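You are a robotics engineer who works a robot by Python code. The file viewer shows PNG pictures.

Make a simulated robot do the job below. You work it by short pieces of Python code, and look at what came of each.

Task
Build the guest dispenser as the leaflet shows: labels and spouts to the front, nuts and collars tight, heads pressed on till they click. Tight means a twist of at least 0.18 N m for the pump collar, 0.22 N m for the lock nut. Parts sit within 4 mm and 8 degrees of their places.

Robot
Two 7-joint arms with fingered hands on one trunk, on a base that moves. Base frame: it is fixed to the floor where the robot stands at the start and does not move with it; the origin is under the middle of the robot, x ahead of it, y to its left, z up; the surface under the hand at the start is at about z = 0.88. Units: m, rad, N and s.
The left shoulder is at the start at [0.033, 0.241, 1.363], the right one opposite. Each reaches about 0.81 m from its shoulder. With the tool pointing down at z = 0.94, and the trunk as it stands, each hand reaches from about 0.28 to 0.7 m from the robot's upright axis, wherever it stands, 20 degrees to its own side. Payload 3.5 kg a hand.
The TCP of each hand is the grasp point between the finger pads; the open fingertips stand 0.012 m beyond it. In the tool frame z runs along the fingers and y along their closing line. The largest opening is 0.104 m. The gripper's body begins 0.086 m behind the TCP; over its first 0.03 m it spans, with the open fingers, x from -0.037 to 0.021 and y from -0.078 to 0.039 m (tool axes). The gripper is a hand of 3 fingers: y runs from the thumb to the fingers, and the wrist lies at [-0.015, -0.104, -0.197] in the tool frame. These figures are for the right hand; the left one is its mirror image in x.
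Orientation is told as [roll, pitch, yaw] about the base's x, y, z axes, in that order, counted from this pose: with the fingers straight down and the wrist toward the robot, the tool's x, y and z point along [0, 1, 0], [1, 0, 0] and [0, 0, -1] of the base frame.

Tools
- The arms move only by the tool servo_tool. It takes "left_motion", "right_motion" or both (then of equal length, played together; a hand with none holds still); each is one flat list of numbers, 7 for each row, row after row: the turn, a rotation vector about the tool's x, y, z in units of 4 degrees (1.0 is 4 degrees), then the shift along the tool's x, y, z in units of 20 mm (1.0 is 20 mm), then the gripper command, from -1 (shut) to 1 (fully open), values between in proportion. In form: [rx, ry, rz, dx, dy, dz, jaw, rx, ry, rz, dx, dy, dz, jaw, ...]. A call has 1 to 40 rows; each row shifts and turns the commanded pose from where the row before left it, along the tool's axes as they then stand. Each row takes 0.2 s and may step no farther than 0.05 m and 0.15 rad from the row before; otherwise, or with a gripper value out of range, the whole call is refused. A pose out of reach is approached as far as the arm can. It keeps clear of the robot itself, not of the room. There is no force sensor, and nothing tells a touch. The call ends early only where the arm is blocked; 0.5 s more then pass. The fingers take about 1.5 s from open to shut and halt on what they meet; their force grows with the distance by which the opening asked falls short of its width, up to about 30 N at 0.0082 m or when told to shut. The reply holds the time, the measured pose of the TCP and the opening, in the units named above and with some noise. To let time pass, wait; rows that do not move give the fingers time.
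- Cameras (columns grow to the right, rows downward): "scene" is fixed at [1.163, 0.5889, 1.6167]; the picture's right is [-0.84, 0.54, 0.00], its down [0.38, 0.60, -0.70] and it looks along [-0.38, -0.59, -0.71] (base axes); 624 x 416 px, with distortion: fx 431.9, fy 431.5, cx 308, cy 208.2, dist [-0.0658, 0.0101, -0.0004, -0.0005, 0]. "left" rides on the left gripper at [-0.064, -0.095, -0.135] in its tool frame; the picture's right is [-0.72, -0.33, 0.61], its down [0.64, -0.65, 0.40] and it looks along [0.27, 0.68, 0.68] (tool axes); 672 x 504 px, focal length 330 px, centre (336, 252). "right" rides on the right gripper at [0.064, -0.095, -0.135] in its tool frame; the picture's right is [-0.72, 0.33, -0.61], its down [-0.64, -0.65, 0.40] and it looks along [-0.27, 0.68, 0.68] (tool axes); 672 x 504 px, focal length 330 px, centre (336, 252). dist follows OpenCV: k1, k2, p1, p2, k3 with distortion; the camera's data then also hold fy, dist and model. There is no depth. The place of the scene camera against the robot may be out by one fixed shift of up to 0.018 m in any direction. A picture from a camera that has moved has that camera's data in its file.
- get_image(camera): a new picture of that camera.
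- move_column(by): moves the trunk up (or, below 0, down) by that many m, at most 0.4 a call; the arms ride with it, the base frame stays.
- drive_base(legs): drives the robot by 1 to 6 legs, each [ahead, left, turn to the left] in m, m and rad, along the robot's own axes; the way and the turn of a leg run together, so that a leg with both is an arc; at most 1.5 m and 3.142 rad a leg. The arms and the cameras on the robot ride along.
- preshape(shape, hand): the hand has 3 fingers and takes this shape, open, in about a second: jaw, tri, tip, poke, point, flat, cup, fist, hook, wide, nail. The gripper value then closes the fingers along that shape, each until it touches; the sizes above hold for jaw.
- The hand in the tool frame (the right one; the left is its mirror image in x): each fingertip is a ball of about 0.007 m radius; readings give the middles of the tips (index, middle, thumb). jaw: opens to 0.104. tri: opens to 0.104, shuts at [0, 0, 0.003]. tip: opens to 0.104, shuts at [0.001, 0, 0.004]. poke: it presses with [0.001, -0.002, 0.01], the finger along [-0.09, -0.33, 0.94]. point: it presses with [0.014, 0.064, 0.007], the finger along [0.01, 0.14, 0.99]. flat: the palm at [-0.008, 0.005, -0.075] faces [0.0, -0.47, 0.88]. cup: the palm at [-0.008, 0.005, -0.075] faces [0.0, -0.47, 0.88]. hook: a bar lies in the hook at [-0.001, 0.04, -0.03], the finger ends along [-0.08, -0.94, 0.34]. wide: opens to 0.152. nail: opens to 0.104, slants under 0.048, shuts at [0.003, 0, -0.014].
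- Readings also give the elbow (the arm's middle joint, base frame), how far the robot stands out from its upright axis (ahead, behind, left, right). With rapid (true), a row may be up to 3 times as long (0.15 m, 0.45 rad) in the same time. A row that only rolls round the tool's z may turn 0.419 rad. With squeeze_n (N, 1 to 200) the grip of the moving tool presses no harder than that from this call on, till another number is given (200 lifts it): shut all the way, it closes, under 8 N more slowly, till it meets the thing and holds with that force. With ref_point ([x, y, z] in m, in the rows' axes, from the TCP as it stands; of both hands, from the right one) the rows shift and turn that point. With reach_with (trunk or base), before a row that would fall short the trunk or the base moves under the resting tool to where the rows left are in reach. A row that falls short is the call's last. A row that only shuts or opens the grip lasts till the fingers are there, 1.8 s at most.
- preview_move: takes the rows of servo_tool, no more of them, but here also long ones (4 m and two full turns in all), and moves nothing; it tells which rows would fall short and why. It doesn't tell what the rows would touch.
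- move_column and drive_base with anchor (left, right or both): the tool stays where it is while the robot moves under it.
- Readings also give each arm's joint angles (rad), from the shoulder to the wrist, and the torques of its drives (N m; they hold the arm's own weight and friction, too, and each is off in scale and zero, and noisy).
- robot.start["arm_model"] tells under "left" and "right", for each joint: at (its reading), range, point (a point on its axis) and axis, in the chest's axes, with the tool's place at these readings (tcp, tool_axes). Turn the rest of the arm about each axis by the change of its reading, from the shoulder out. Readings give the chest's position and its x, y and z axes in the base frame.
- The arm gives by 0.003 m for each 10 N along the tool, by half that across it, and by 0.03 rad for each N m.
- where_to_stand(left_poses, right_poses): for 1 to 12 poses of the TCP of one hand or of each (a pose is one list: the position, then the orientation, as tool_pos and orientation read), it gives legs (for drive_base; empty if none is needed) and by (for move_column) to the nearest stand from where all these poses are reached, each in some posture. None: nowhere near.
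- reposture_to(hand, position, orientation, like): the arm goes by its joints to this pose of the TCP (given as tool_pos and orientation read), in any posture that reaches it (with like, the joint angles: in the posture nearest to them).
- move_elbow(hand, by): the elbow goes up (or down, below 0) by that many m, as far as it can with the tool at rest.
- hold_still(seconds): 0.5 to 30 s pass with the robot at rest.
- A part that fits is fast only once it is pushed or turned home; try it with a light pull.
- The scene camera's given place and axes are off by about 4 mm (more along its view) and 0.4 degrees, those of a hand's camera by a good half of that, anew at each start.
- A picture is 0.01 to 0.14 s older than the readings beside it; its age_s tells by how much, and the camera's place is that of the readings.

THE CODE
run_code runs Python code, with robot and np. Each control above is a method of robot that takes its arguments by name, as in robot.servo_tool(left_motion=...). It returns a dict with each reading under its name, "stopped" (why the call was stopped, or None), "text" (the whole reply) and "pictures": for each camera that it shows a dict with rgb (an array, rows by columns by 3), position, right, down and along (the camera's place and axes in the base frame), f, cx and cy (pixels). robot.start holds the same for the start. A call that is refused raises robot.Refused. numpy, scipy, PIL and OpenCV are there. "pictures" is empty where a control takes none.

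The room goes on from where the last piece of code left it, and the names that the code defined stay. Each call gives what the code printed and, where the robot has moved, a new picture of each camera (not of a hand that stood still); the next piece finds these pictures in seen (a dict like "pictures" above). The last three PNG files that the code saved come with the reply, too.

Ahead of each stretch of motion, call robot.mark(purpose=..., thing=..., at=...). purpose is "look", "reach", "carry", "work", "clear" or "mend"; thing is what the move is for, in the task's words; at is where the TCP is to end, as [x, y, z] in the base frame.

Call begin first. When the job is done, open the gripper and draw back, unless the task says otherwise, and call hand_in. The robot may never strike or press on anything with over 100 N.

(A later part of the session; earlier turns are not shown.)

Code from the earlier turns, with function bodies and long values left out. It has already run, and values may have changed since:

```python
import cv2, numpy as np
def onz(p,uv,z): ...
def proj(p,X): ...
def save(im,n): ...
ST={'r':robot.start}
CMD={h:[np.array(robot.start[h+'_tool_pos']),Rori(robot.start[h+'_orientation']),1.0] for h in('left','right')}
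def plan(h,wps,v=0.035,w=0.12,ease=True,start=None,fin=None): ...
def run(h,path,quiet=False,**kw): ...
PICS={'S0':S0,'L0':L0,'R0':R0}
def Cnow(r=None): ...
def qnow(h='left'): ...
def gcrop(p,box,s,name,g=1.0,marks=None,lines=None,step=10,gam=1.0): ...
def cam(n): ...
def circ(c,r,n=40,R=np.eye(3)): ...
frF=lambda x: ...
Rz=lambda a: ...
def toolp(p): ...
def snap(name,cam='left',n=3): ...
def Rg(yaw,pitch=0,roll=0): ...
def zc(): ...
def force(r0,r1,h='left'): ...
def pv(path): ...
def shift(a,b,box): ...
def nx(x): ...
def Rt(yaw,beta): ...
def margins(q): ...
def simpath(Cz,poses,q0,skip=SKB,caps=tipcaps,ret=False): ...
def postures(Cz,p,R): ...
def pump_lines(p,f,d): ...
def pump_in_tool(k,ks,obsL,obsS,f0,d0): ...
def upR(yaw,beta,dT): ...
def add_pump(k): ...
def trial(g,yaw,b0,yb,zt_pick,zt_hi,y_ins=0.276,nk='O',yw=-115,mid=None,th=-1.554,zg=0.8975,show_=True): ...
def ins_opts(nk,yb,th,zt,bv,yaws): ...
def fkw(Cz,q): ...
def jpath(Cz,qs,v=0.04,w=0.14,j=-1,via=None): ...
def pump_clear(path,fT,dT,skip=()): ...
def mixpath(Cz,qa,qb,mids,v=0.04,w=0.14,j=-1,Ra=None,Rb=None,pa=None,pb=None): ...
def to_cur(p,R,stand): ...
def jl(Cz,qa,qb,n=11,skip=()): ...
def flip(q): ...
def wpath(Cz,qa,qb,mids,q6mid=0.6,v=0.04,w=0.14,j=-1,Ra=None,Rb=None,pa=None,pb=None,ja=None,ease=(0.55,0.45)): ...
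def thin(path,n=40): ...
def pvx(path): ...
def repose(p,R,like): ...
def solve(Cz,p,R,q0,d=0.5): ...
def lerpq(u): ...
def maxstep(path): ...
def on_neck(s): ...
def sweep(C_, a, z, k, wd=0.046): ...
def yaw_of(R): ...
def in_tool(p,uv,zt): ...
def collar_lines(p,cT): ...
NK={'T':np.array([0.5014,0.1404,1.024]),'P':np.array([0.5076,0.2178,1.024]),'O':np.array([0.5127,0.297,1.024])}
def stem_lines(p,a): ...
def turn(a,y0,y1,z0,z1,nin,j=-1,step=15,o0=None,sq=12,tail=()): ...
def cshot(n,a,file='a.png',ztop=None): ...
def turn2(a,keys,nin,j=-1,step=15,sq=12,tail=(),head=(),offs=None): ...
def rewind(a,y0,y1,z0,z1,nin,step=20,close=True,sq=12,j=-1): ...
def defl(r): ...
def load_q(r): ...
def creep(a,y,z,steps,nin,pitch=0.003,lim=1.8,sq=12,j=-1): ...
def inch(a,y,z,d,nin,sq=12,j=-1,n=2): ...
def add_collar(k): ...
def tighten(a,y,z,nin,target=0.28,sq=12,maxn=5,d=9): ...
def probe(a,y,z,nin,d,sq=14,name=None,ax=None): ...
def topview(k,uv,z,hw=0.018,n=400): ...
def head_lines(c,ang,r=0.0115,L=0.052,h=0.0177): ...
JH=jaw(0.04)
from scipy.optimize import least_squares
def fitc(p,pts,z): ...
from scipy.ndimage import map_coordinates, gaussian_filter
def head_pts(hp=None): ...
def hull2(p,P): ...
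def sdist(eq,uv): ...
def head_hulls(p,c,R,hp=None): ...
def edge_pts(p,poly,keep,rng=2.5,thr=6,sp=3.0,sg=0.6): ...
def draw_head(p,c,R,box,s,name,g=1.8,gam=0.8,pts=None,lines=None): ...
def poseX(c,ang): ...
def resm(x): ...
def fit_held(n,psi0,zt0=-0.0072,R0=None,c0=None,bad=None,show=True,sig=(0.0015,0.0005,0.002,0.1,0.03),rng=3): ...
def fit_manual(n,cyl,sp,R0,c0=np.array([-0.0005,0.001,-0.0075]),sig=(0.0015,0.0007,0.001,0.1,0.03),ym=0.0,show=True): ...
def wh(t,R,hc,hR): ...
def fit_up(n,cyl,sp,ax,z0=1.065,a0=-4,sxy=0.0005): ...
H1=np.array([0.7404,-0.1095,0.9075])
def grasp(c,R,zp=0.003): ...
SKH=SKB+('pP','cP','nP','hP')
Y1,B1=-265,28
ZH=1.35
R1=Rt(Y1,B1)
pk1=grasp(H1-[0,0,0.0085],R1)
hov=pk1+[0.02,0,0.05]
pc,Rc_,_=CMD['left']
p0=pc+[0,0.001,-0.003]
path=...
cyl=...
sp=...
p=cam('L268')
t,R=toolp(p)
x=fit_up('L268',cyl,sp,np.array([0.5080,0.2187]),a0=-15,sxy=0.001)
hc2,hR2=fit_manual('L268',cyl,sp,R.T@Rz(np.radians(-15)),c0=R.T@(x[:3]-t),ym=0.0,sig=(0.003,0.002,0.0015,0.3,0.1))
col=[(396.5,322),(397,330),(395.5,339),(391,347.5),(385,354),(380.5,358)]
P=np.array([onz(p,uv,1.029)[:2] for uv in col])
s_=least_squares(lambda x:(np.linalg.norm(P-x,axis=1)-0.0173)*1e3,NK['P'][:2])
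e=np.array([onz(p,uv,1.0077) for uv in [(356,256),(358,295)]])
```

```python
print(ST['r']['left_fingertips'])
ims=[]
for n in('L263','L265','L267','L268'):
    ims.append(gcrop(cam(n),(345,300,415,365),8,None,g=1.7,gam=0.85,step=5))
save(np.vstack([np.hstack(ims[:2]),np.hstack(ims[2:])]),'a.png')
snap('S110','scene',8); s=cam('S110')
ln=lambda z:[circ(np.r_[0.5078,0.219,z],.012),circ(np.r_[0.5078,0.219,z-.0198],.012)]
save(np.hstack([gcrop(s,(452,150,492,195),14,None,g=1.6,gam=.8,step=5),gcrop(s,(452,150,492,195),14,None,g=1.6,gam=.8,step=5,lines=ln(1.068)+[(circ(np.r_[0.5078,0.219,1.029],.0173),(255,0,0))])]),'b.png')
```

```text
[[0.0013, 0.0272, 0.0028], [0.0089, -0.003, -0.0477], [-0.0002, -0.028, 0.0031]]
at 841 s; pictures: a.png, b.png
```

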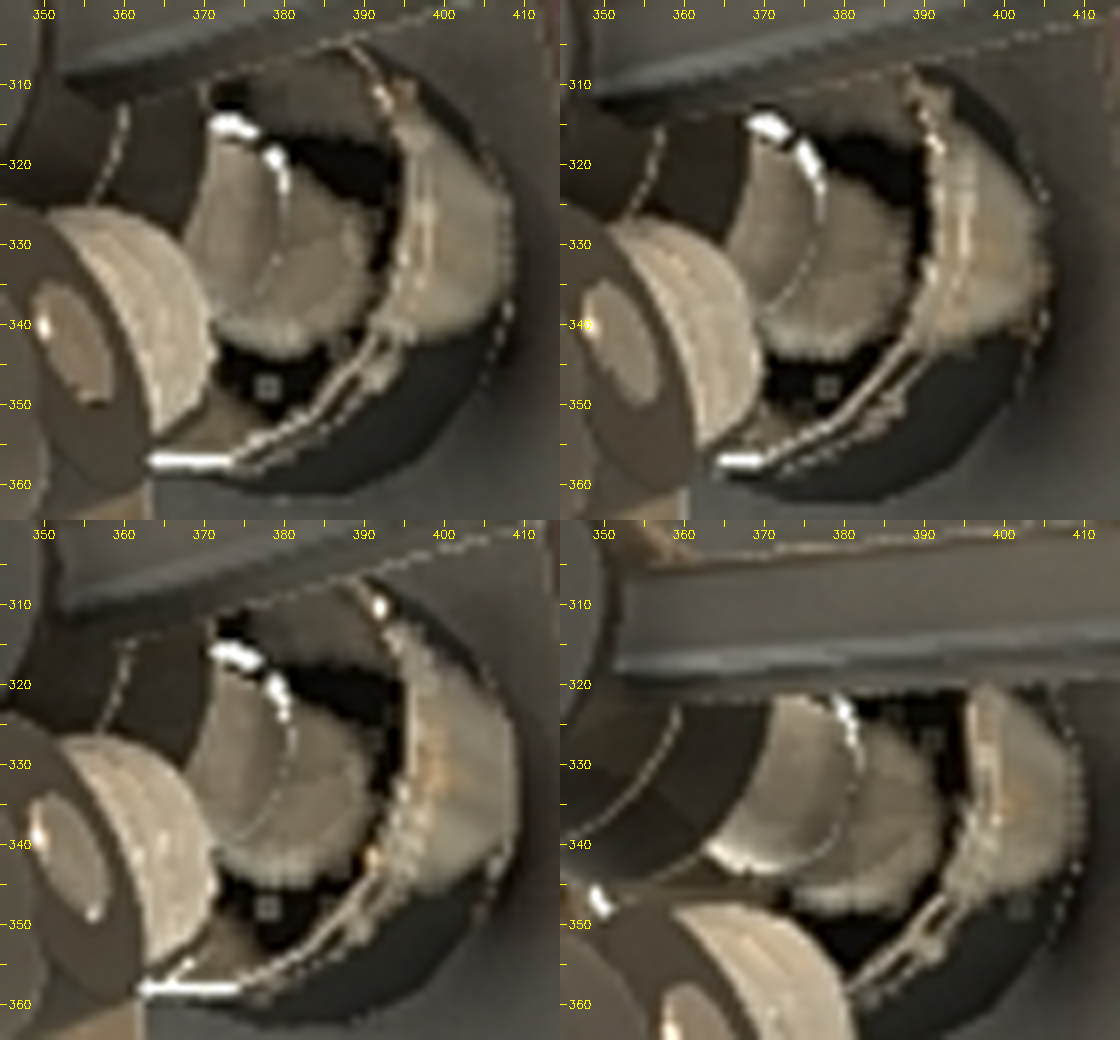

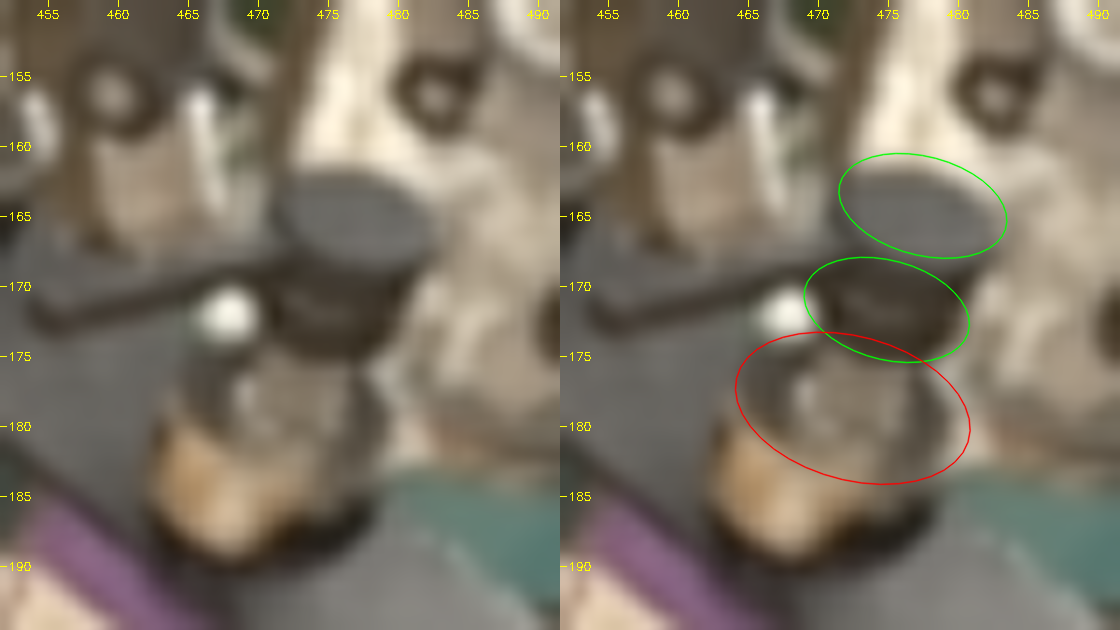

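```python
robot.mark(purpose='mend',thing='head',at=[0.507,0.219,1.058])
rB=ST['r']; pc,Rc_,_=CMD['left']
r=run('left',[(pc,Rc_,-1)],squeeze_n=10); print(force(rB,r), r['left_fingertips'])
snap('L269')
r=run('left',plan('left',[(pc+[0,0,0.005],None,-1)],v=0.002,ease=False)); print(force(rB,r), r['left_fingertips'])
snap('L270')
save(np.hstack([gcrop(cam(n),(305,275,445,375),5,None,g=1.7,gam=0.85,step=10) for n in('L269','L270')]),'a.png')
```

```text
t 843.2 stop: None | left [0.5066 0.219  1.058 ] [ 0.    -0.002  1.879] w 0.0193 | err mm [-2.2 -1.9  1. ] mrad [ 2.  1. -1.]
   q [-0.358, 1.368, -1.248, 2.145, -2.321, 0.887, 1.087] tau [-1.57, 8.17, -0.8, 2.82, 0.45, 0.51, 0.12] el [0.6963, 0.1433, 1.4739] chest [0.1705, 0.062, 1.5599]
[-0.2  0.5 -2.1] [[-0.0016, 0.0158, 0.0037], [0.009, -0.0032, -0.0526], [0.0006, -0.0163, 0.0033]]
t 844.1 stop: None | left [0.509  0.22   1.0601] [ 0.    -0.002  1.879] w 0.0182 | err mm [ 0.2 -0.9 -1.9] mrad [ 2.  1. -1.]
   q [-0.358, 1.377, -1.246, 2.154, -2.32, 0.887, 1.089] tau [-2.39, 8.54, -1.59, 3.3, 0.92, 1.12, 0.18] el [0.6959, 0.1459, 1.4774] chest [0.1709, 0.0623, 1.5598]
[-0.8 -0.4 -6.9] [[-0.0016, 0.0158, 0.0037], [0.0079, -0.0032, -0.0582], [0.0006, -0.0163, 0.0033]]
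at 844 s; pictures: scene, left, a.png
```

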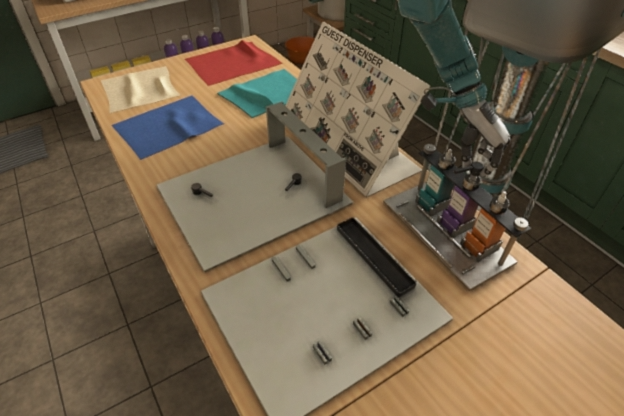

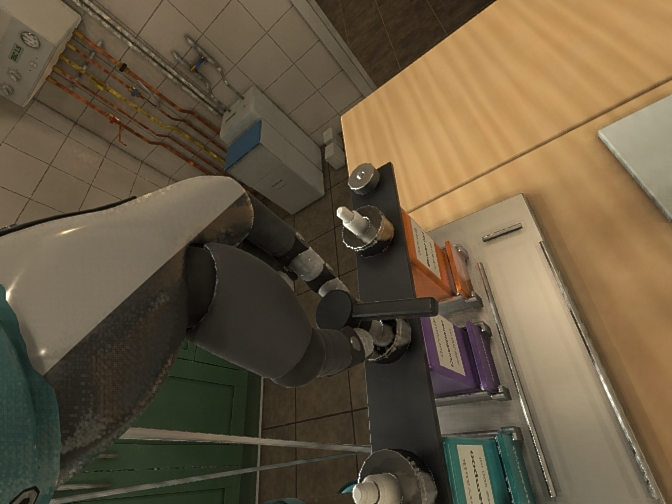

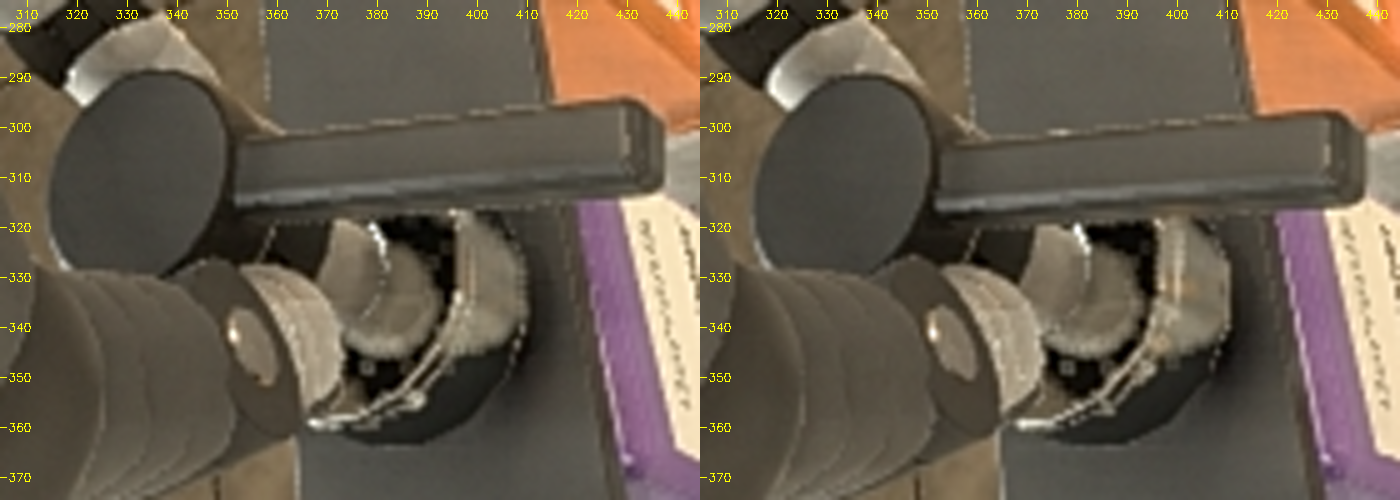

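```python
YP=-252.3+12
robot.mark(purpose='mend',thing='head',at=[0.507,0.219,1.058])
r=run('left',plan('left',[(pc+[0,0,0.001],Rg(np.radians(-252.3+2)),-1),(pc+[0,0,0.001],Rg(np.radians(YP)),-1)],v=0.003,w=0.05)); print(force(rB,r), r['left_fingertips'])
snap('L271'); p=cam('L271')
draw_head(p,np.array([0.5081,0.2195,1.0675]),Rz(np.radians(-4)),(305,255,445,380),8,'b.png',g=1.6,gam=0.9,lines=[circ(np.r_[0.5077,0.2195,1.029],.0173)]);
```

```text
t 845.6 stop: None | left [0.5086 0.2189 1.0578] [0.003 0.002 2.09 ] w 0.0193 | err mm [-0.2 -2.  -0.2] mrad [-3.  2.  1.]
   q [-0.384, 1.419, -1.236, 2.108, -2.185, 0.703, 1.122] tau [-2.0, 8.45, -0.87, 2.18, 0.53, 0.44, 0.14] el [0.6997, 0.1389, 1.4877] chest [0.1706, 0.062, 1.5599]
[-0.5 -0.3 -0.1] [[-0.0016, 0.0158, 0.0037], [0.0076, -0.0023, -0.0589], [0.0004, -0.0172, 0.002]]
at 846 s; pictures: scene, left, b.png
```

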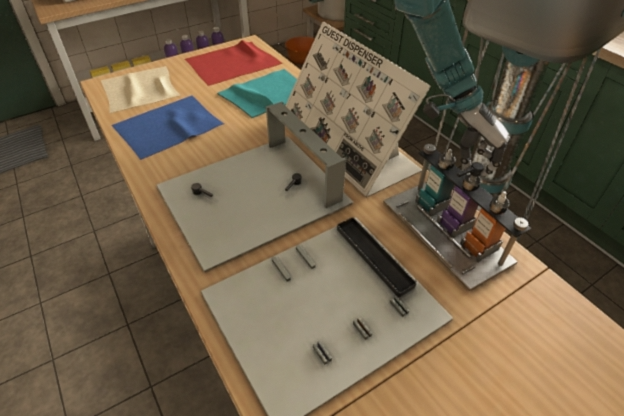

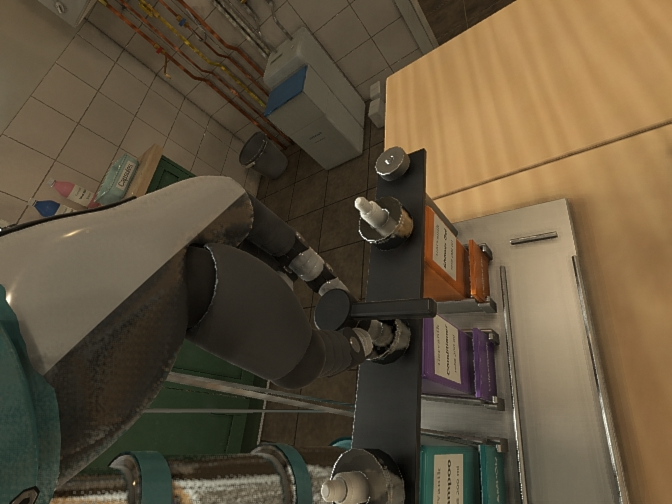

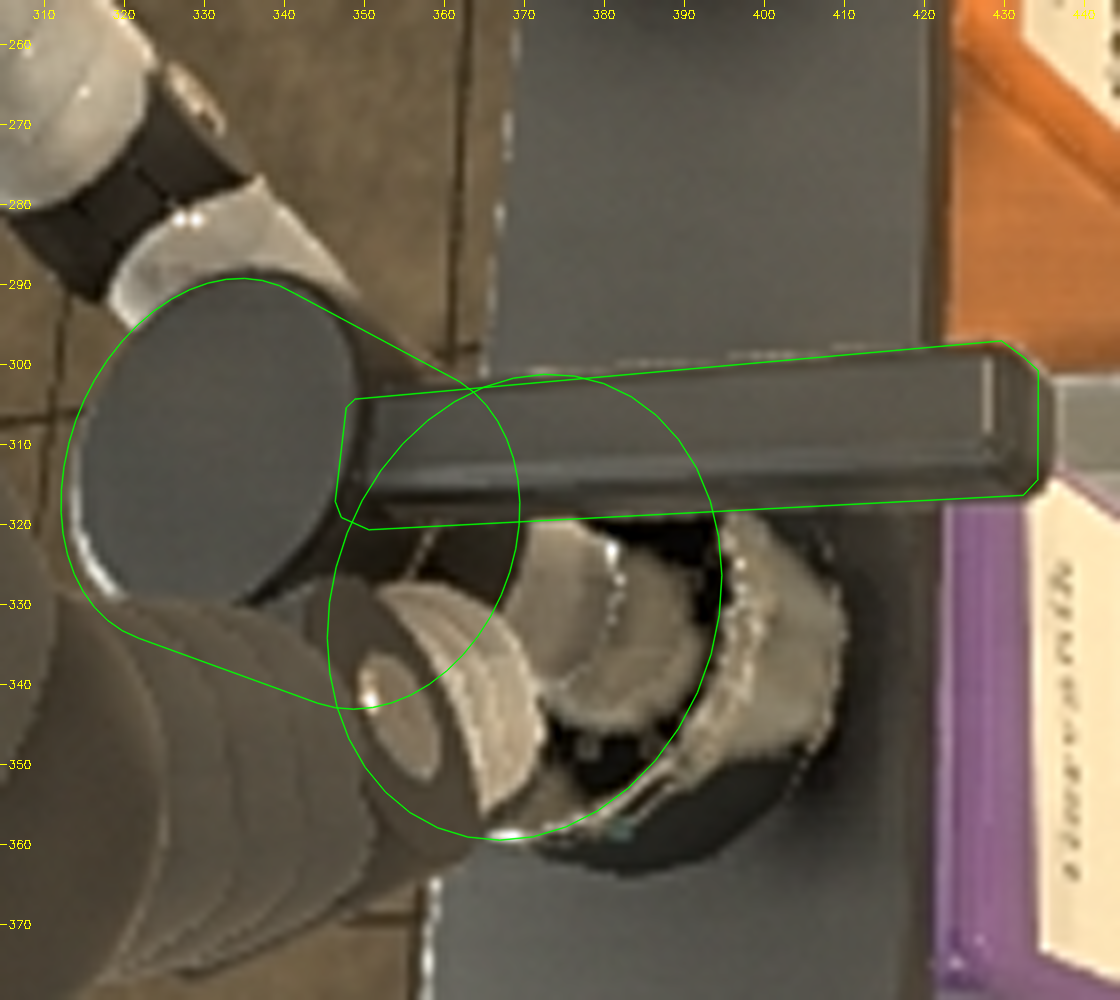

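```python
robot.mark(purpose='clear',thing='head',at=[0.507,0.219,1.085])
pc,Rc_,_=CMD['left']
r=run('left',[(pc,Rc_,JH)]); print(force(rB,r), r['left_fingertips'])
snap('L272'); p=cam('L272')
draw_head(p,np.array([0.5085,0.219,1.0675]),Rz(np.radians(-4)),(305,255,445,380),8,'b.png',g=1.6,gam=0.9,lines=[circ(np.r_[0.5085,0.219,1.029],.0173)]);
```

```text
t 847.0 stop: None | left [0.5085 0.2188 1.0579] [0.003 0.002 2.09 ] w 0.0394 | err mm [-0.3 -2.1 -0.1] mrad [-3.  2.  1.]
   q [-0.384, 1.419, -1.236, 2.11, -2.185, 0.703, 1.121] tau [-1.54, 7.92, -0.87, 2.33, 0.39, 0.43, 0.08] el [0.6997, 0.1389, 1.4877] chest [0.1705, 0.062, 1.5599]
[-0.1 -0.2  0.5] [[-0.0006, 0.0271, 0.0045], [0.0081, -0.0042, -0.0483], [-0.0002, -0.0264, 0.0029]]
at 847 s; pictures: scene, left, b.png
```

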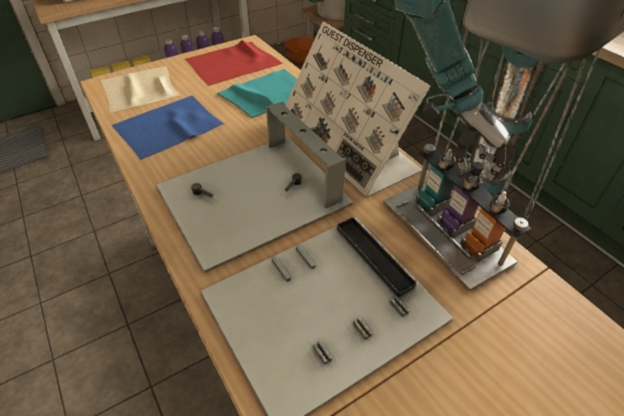

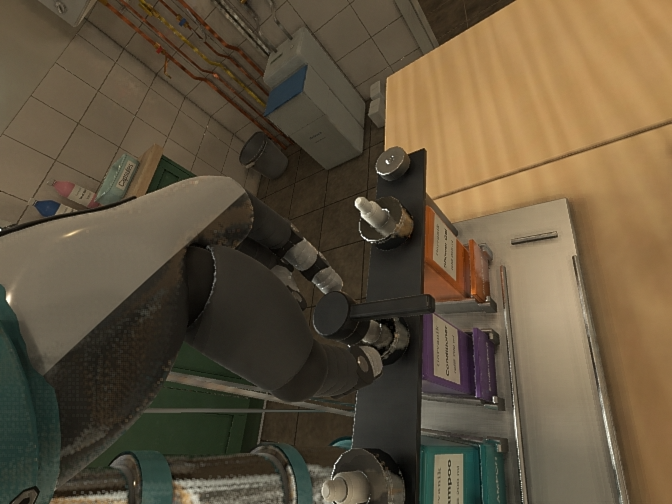

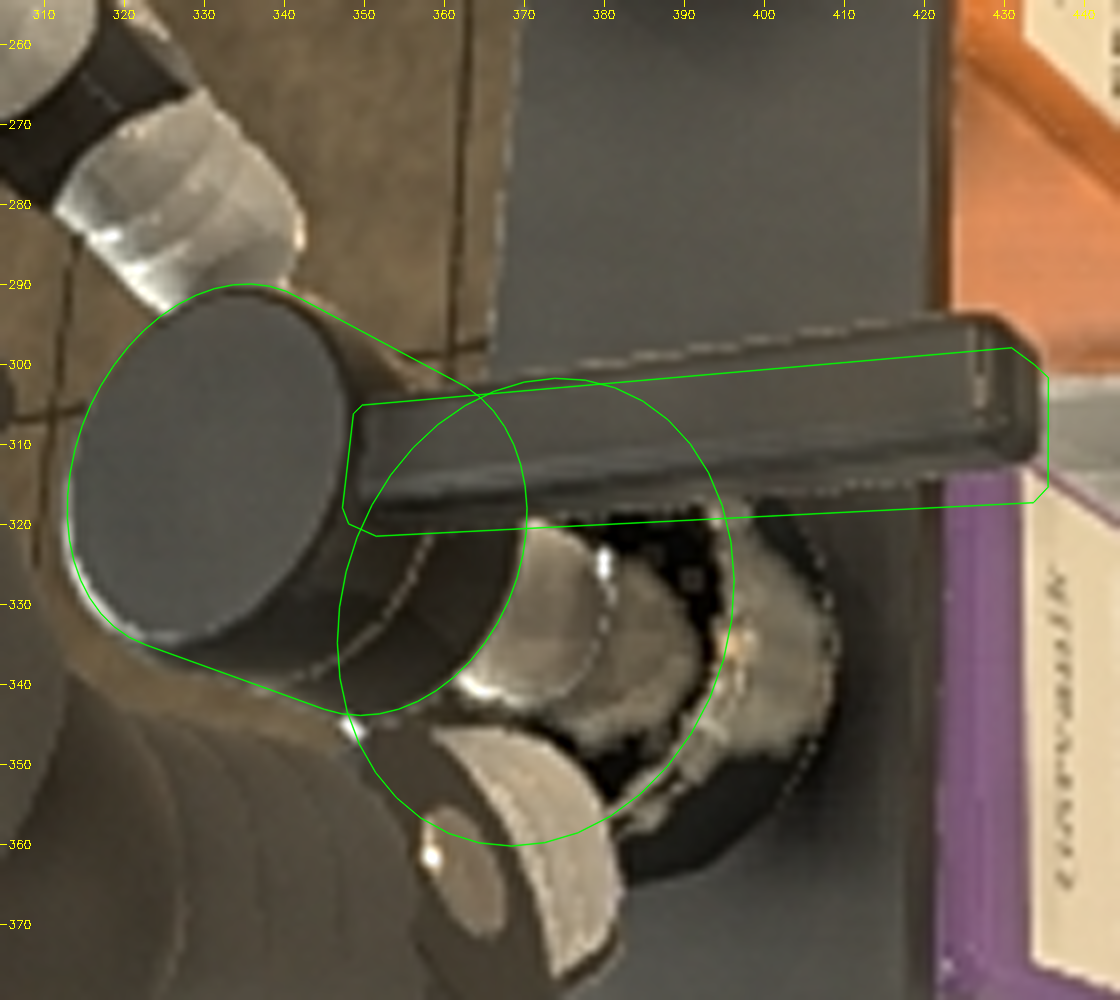

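```python
ims=[gcrop(cam(n),(350,305,400,350),7,None,g=1.9,gam=0.85,step=5) for n in('L262','L263','L264','L265','L266','L267','L268','L270','L272')]
save(np.vstack([np.hstack(ims[i:i+3]) for i in(0,3,6)]),'a.png')
ims=[]
for n in('L260','L268','L272'):
    p=cam(n); u,v=proj(p,np.r_[NK['O'][:2],1.04]).astype(int); ims.append(gcrop(p,(u-25,v-25,u+25,v+25),9,None,step=5))
ims2=[]
for n in('L260','L268','L272'):
    p=cam(n); u,v=proj(p,np.r_[NK['T'][:2],1.04]).astype(int); ims2.append(gcrop(p,(u-28,454,u+22,504),9,None,step=5))
save(np.vstack([np.hstack(ims),np.hstack(ims2)]),'b.png')
```

```text
at 847 s; pictures: a.png, b.png
```

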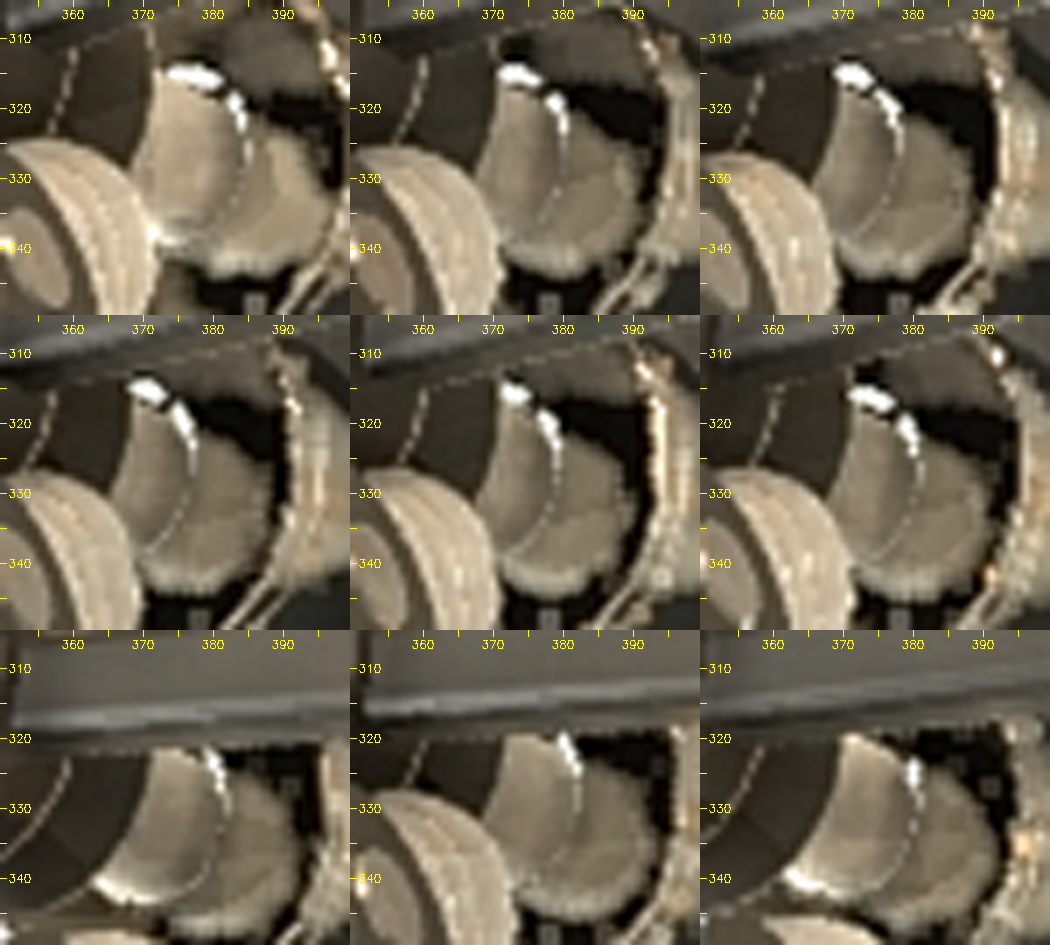

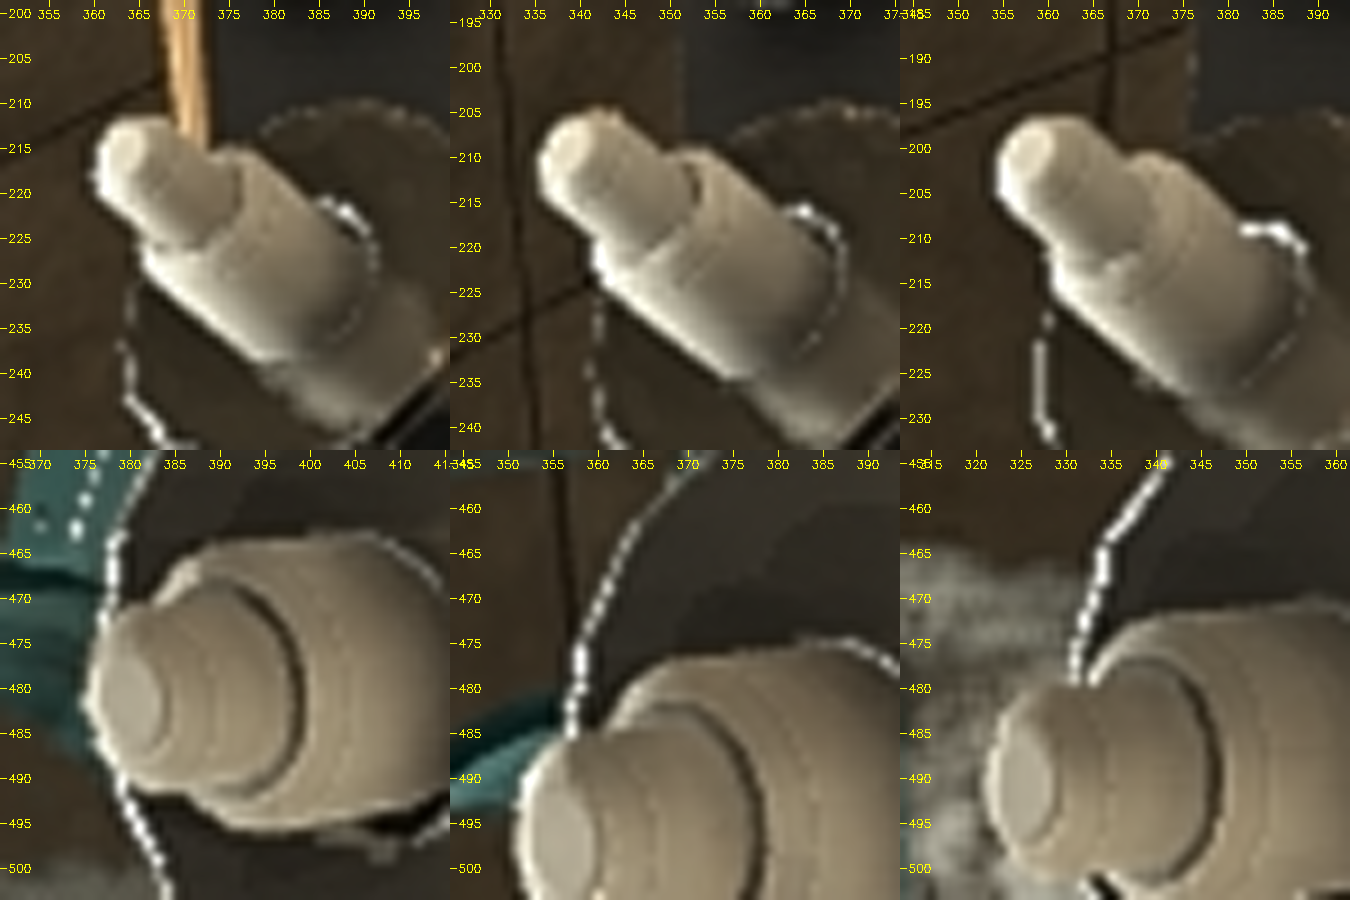

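```python
G={n:PICS[n]['f32'].mean(2).astype(np.float32) for n in('L264','L265','L266','L267','L268','L269','L270')}
def ring_fit(n,box):
    pass
def sil(n,c,R,keep,rng=3):
    p=cam(n); hs=head_hulls(p,c,R); return edge_pts(p,hs[0][0],keep,rng=rng,thr=4,sp=1.5)
for n in G:
    p=cam(n); out=[n]
    for nm,bx in(('nut',(345,160,385,200)),('collarR',(386,322,412,350)),('plate',(470,345,510,405)),('ring',(375,322,386,342))):
        try: s,cc=shift(G['L266'],G[n],bx); out.append('%s %s %.2f'%(nm,np.round(s,2),cc))
        except Exception as e: out.append(nm+' fail')
    print(*out,sep=' | ')
# head outline: leftmost / topmost / bottom rim by gradient
for n in G:
    g=gaussian_filter(G[n],0.6); f=lambda a,b:(lambda t,v:(t,v))(np.linspace(0,1,200),map_coordinates(g,[np.linspace(a[1],b[1],200),np.linspace(a[0],b[0],200)],order=3))
    def edge(a,b,sg): t,v=f(a,b); d=np.gradient(v)*sg; i=d.argmax(); return np.round(np.array(a)+(np.array(b)-np.array(a))*t[i],2)
    dv=3 if n=='L268' else 0
    print(n,'left',edge((308,316+dv),(320,316+dv),-1),'top',edge((334,283),(334,296),-1),'rim',edge((362,322+dv),(375,322+dv),1),'rim2',edge((362,326+dv),(375,326+dv),1))
p=cam('L266'); 
for P_ in([0.508,0.219,1.067],[0.508,0.219,1.047],[0.508,0.219,1.029]):
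    P_=np.array(P_); print(P_[2],[np.round(proj(p,P_+d)-proj(p,P_),2) for d in np.eye(3)*1e-3])
```

```text
L264 | nut [ 0.79 -1.66] 0.97 | collarR [-0.88 -1.74] 0.90 | plate [1.61 0.43] 0.91 | ring [-1.51 -0.98] 0.77
L265 | nut [ 0.42 -2.11] 0.98 | collarR [-1.92 -1.5 ] 0.89 | plate [1.72 1.18] 0.93 | ring [-2.15 -0.57] 0.87
L266 | nut [-0.  0.] 1.00 | collarR [ 0. -0.] 1.00 | plate [-0. -0.] 1.00 | ring [0. 0.] 1.00
L267 | nut [1.45 1.06] 0.97 | collarR [ 1.87 -0.02] 0.86 | plate [1.18 0.26] 0.93 | ring fail
L268 | nut [2.54 2.23] 0.96 | collarR [2.7  2.67] 0.85 | plate [2.87 2.81] 0.96 | ring fail
L269 | nut [2.64 2.07] 0.96 | collarR [2.56 0.8 ] 0.84 | plate [3.03 2.72] 0.94 | ring fail
L270 | nut [2.83 3.21] 0.95 | collarR [3.16 1.17] 0.90 | plate [2.22 1.69] 0.93 | ring fail
L264 left [312.52 316.  ] top [334.   287.64] rim [368.73 322.  ] rim2 [367.49 326.  ]
L265 left [311.44 316.  ] top [334.   287.64] rim [375. 322.] rim2 [366.64 326.  ]
L266 left [314.15 316.  ] top [334.   288.62] rim [370.49 322.  ] rim2 [369.45 326.  ]
L267 left [314.45 316.  ] top [334.   288.62] rim [370.75 322.  ] rim2 [369.58 326.  ]
L268 left [314.21 319.  ] top [334.   291.43] rim [370.62 325.  ] rim2 [369.58 329.  ]
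L269 left [314.27 316.  ] top [334.   288.36] rim [370.56 322.  ] rim2 [369.58 326.  ]
L270 left [315.36 316.  ] top [334.   289.47] rim [371.47 322.  ] rim2 [370.56 326.  ]
1.067 [array([ 1.51, -0.64]), array([-0.15, -1.78]), array([-1.23, -0.56])]
1.047 [array([ 1.45, -0.57]), array([-0.21, -1.68]), array([-1.06, -0.48])]
1.029 [array([ 1.41, -0.52]), array([-0.24, -1.6 ]), array([-0.93, -0.43])]
at 847 s; pictures: none, as the robot has not moved
```

```python
p=cam('L260'); gcrop(p,(368,435,448,504),14,'a.png',g=1.3,step=5)
p=cam('L272'); gcrop(p,(348,188,418,252),14,'b.png',g=1.3,step=5);
```

```text
at 847 s; pictures: a.png, b.png
```

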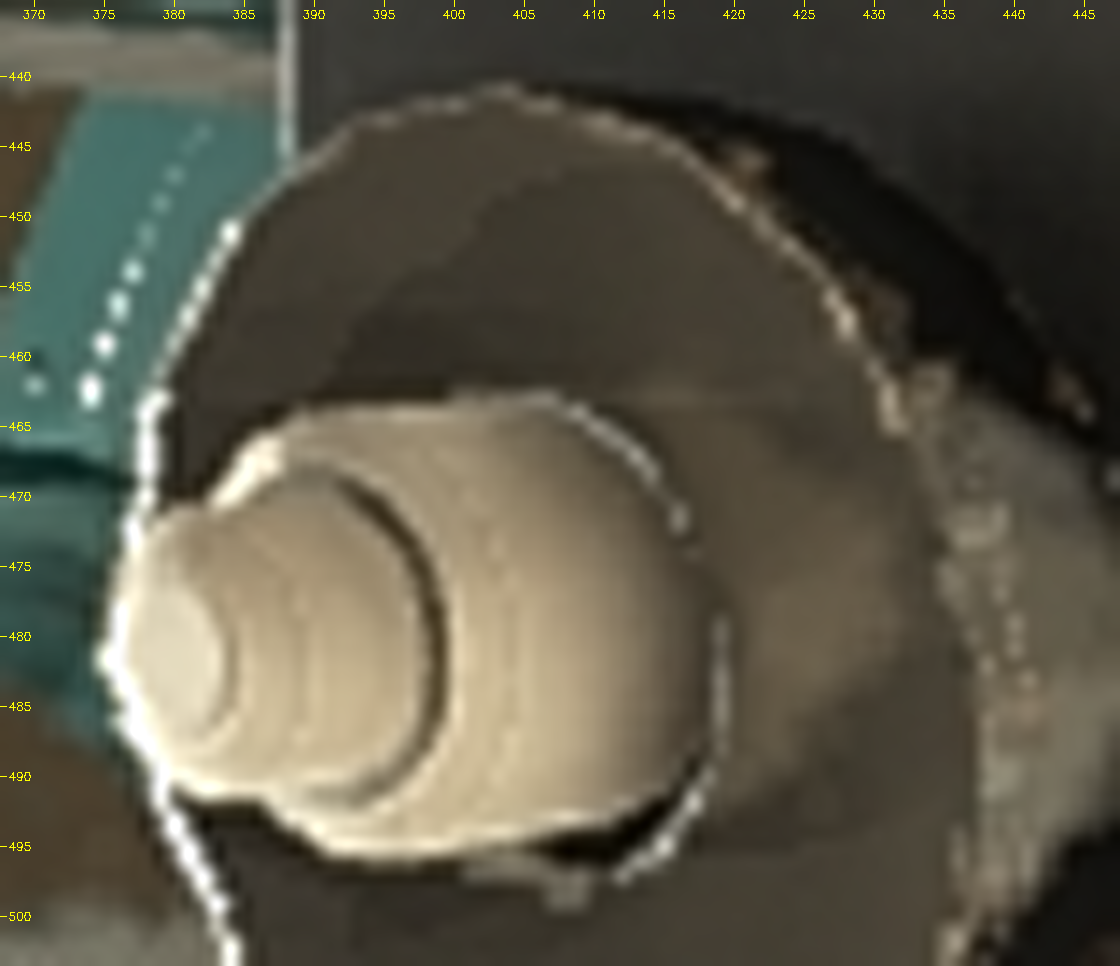

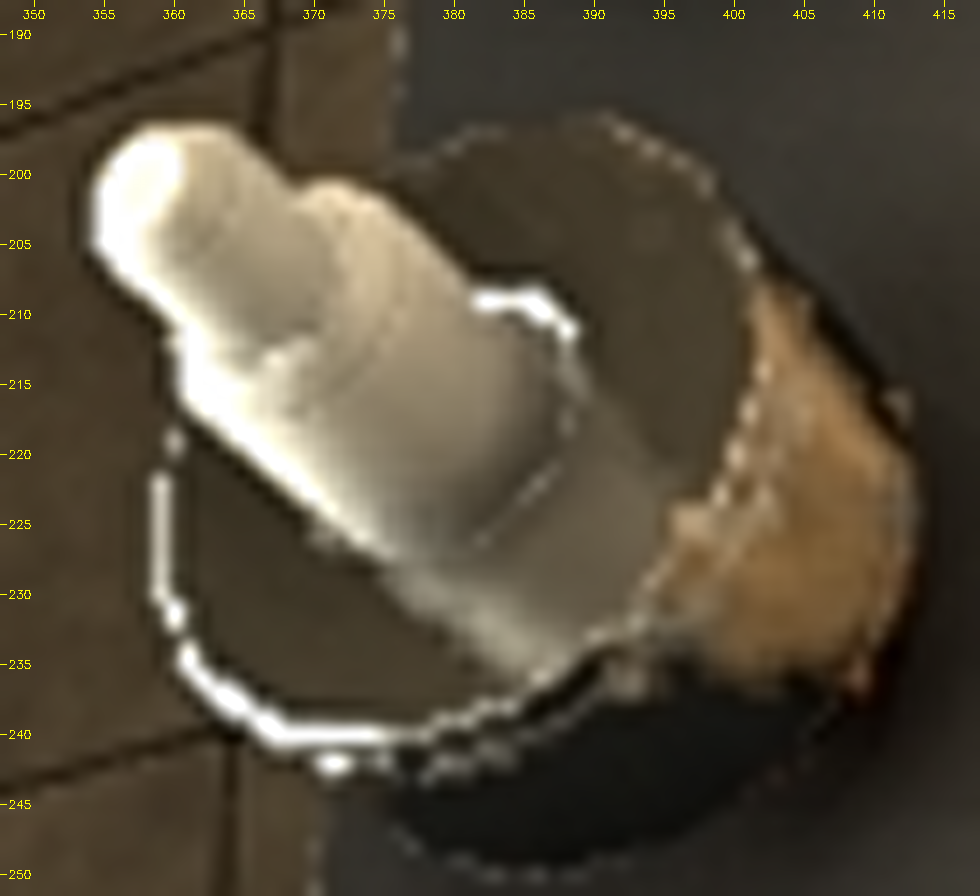

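```python
def zr(p,pts,ax,r=None,z0=1.045):
    f=lambda x:np.array([np.linalg.norm(onz(p,uv,x[0])[:2]-ax)-(r or x[1]) for uv in pts])*1e3
    s=least_squares(f,[z0,0.005],x_scale=1e-3); return np.round(s.x,4),round(np.std(s.fun),2)
p=cam('L260')
cT=[(378,465),(384,451),(393,443.5),(403,441),(415,444.5),(424,452),(431,464),(437.5,482),(438,492),(435.5,502),(384,501),(379.5,492)]
c,_=fitc(p,cT,1.029); print('T collar',c,_); ax=c[:2]
print(' ring',zr(p,[(406,463),(413,467),(416,472),(419,480),(419,488),(416,494),(412,497)],ax,z0=1.029))
print(' dark arc',zr(p,[(389,467.7),(393,469.3),(397,474.5),(398.8,481),(397.6,488),(394,491.3),(390,491.8)],ax))
print(' cone base',zr(p,[(399,468),(402.5,474),(404,482),(402.5,490)],ax,r=0.0059))
print(' taper start',zr(p,[(384,471.7),(388,476),(389.3,482),(388.5,487)],ax,z0=1.052))
print(' tip',zr(p,[(379.5,476),(382.5,478.5),(383.6,482),(382,487),(378.5,486.5),(376.6,481)],ax,z0=1.055))
p=cam('L272')
cO=[(359,222),(360,231),(364,237.5),(371,240),(380,239),(389,233.5),(399,223),(402,213),(401,206),(398,200.5),(391,196),(381,197.3)]
c,_=fitc(p,cO,1.029); print('O collar',c,_); ax=c[:2]
print(' ring',zr(p,[(382,209),(386,209),(388,211),(388.3,218),(386,222),(382,226.3)],ax,z0=1.029))
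print(' arc',zr(p,[(369,202.3),(371.3,206),(370.7,210.7),(366.5,213.3)],ax,r=0.0046))
print(' tip',onz(p,(357.7,200.8),1.055)[:2]-ax, onz(p,(357.7,200.8),1.054)[:2]-ax, onz(p,(357.7,200.8),1.056)[:2]-ax)
for n,ring,rim in(('L265',[(370.3,314.8),(375.3,318.5),(377.2,323),(376.7,330),(374.5,335),(371,338.5)],[(368.5,316),(367.9,322),(366.64,326),(365,330)]),
                  ('L268',[(379.3,321.5),(380.3,324),(381.8,329),(381,335),(378.5,340),(375,343)],[(370.62,325),(369.58,329),(366,337),(363.3,340.3),(360,342.5),(353,344.5)]),
                  ('L272',[(380,324),(381,329),(380,334),(378,338),(374,341.3)],[(369.6,322),(368.6,328),(365,335.5),(361.7,339.3),(355,343)])):
    p=cam(n); P=np.array([onz(p,uv,1.029)[:2] for uv in ring]); s_=least_squares(lambda x:(np.linalg.norm(P-x,axis=1)-0.0070)*1e3,NK['P'][:2]); print(n,'axis',s_.x,'rim z',zr(p,rim,s_.x,r=0.012))
```

```text
T collar [0.5017 0.1417 0.0172] 0.2
 ring (array([1.029 , 0.0076]), np.float64(0.19))
 dark arc (array([1.0443, 0.0047]), np.float64(0.58))
 cone base (array([1.0413, 0.005 ]), np.float64(0.4))
 taper start (array([1.055 , 0.0054]), np.float64(0.28))
 tip (array([1.0539, 0.0021]), np.float64(0.35))
O collar [0.5136 0.2966 0.0172] 0.23
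 ring (array([1.0286, 0.0073]), np.float64(0.22))
 arc (array([1.0441, 0.005 ]), np.float64(0.84))
 tip [-0.0002 -0.0018] [-0.0009 -0.0009] [ 0.0005 -0.0027]
L265 axis [0.5084 0.2178] rim z (array([1.046, 0.005]), np.float64(0.1))
L268 axis [0.5081 0.2187] rim z (array([1.0482, 0.005 ]), np.float64(0.24))
L272 axis [0.5089 0.2187] rim z (array([1.0482, 0.005 ]), np.float64(0.19))
at 847 s; pictures: none, as the robot has not moved
```

```python
robot.mark(purpose='mend',thing='head',at=[0.5085,0.2188,1.055])
pc,Rc_,_=CMD['left']; rB=ST['r']; p1=pc+[0,0,0.004]
r=run('left',[(p1,Rc_,JH),(p1,Rc_,-1)],squeeze_n=28); rB=r; print(r['left_fingertips'])
snap('L273')
r=run('left',plan('left',[(p1+[0,0,-0.013],None,-1)],v=0.003,ease=False)); print(force(rB,r), r['left_fingertips'])
snap('L274')
save(np.hstack([gcrop(cam(n),(305,275,445,375),5,None,g=1.7,gam=0.85,step=10) for n in('L273','L274')]),'a.png')
save(np.hstack([gcrop(cam(n),(350,305,400,350),9,None,g=1.9,gam=0.85,step=5) for n in('L272','L273','L274')]),'b.png')
```

```text
t 848.5 stop: None | left [0.5079 0.2188 1.0616] [0.004 0.002 2.09 ] w 0.0211 | err mm [-0.9 -2.1 -0.4] mrad [-4.  2.  1.]
   q [-0.386, 1.433, -1.236, 2.126, -2.19, 0.7, 1.129] tau [-1.19, 7.68, -0.87, 2.28, 0.5, 0.56, 0.08] el [0.6978, 0.1371, 1.4945] chest [0.1706, 0.0621, 1.5599]
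[[-0.0043, 0.0136, 0.0048], [0.0077, -0.0032, -0.0498], [0.0, -0.0158, 0.0015]]
t 850.1 stop: None | left [0.5072 0.2191 1.0561] [-0.003 -0.002  2.089] w 0.0179 | err mm [-1.6 -1.8  7.1] mrad [ 3. -2. -0.]
   q [-0.384, 1.41, -1.234, 2.098, -2.183, 0.705, 1.117] tau [-1.03, 4.85, 0.17, 0.67, -0.44, -0.73, -0.07] el [0.6987, 0.1369, 1.488] chest [0.1695, 0.0589, 1.5592]
[ 3.1 -1.4 16.8] [[-0.0007, 0.0137, 0.003], [0.0081, -0.0019, -0.0577], [-0.002, -0.0165, 0.0011]]
at 850 s; pictures: scene, left, a.png, b.png
```

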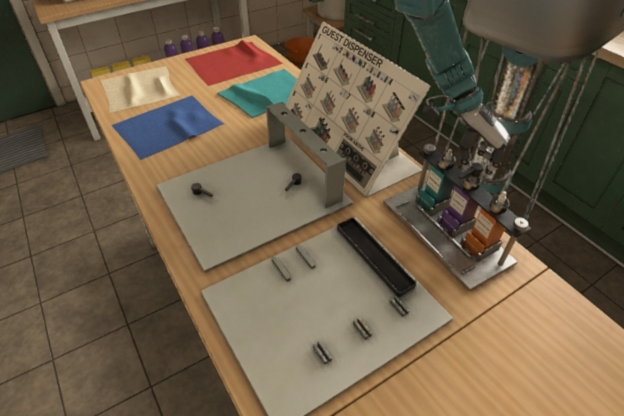

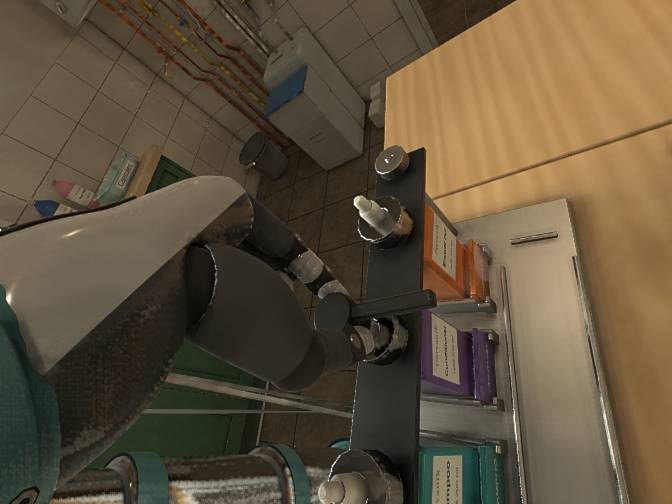

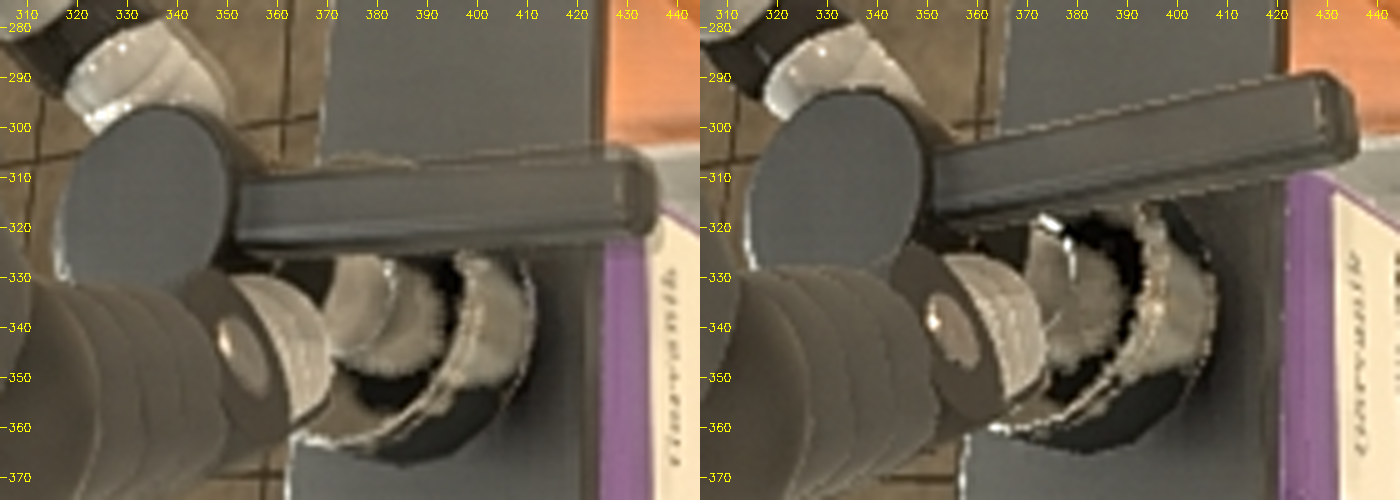

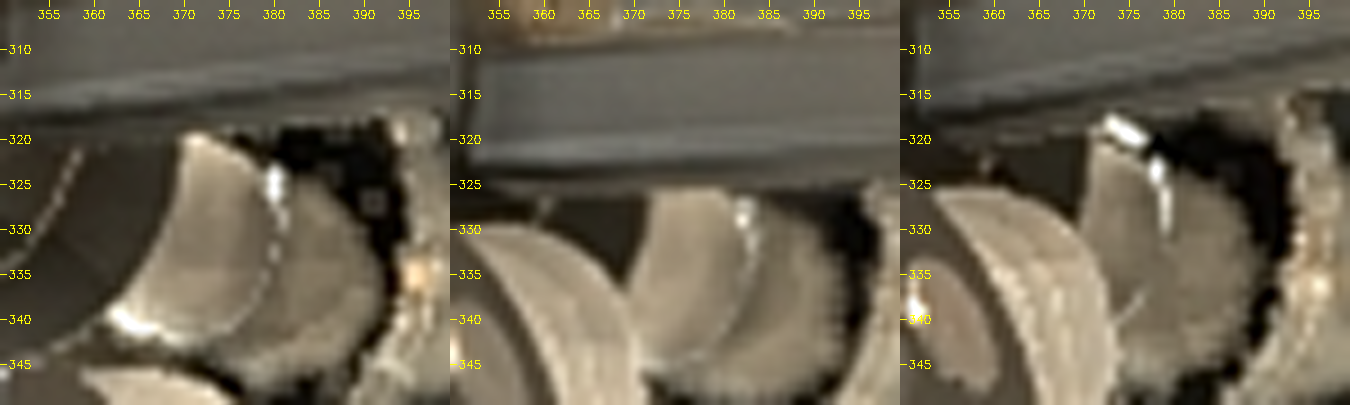

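```python
r=run('left',plan('left',[(CMD['left'][0]+[0,0,-0.0055],None,-1)],v=0.002,ease=False)); print(force(rB,r), r['left_fingertips'])
snap('L275')
save(np.hstack([gcrop(cam(n),(305,275,445,375),5,None,g=1.7,gam=0.85,step=10) for n in('L274','L275')]),'a.png')
save(np.hstack([gcrop(cam(n),(350,305,400,350),9,None,g=1.9,gam=0.85,step=5) for n in('L274','L275')]),'b.png')
```

```text
t 850.8 stop: None | left [0.5083 0.2199 1.0535] [-0.003 -0.004  2.089] w 0.0184 | err mm [-0.5 -1.  10. ] mrad [ 5. -1. -0.]
   q [-0.382, 1.4, -1.234, 2.087, -2.175, 0.709, 1.108] tau [0.48, 3.61, 0.78, -0.98, -0.77, -0.94, -0.14] el [0.6957, 0.1428, 1.4832] chest [0.1692, 0.059, 1.5591]
[ 2.8 -2.2 25.1] [[-0.0019, 0.0126, 0.0033], [0.0081, -0.0019, -0.0577], [-0.0009, -0.0168, 0.0023]]
at 851 s; pictures: scene, a.png, b.png
```

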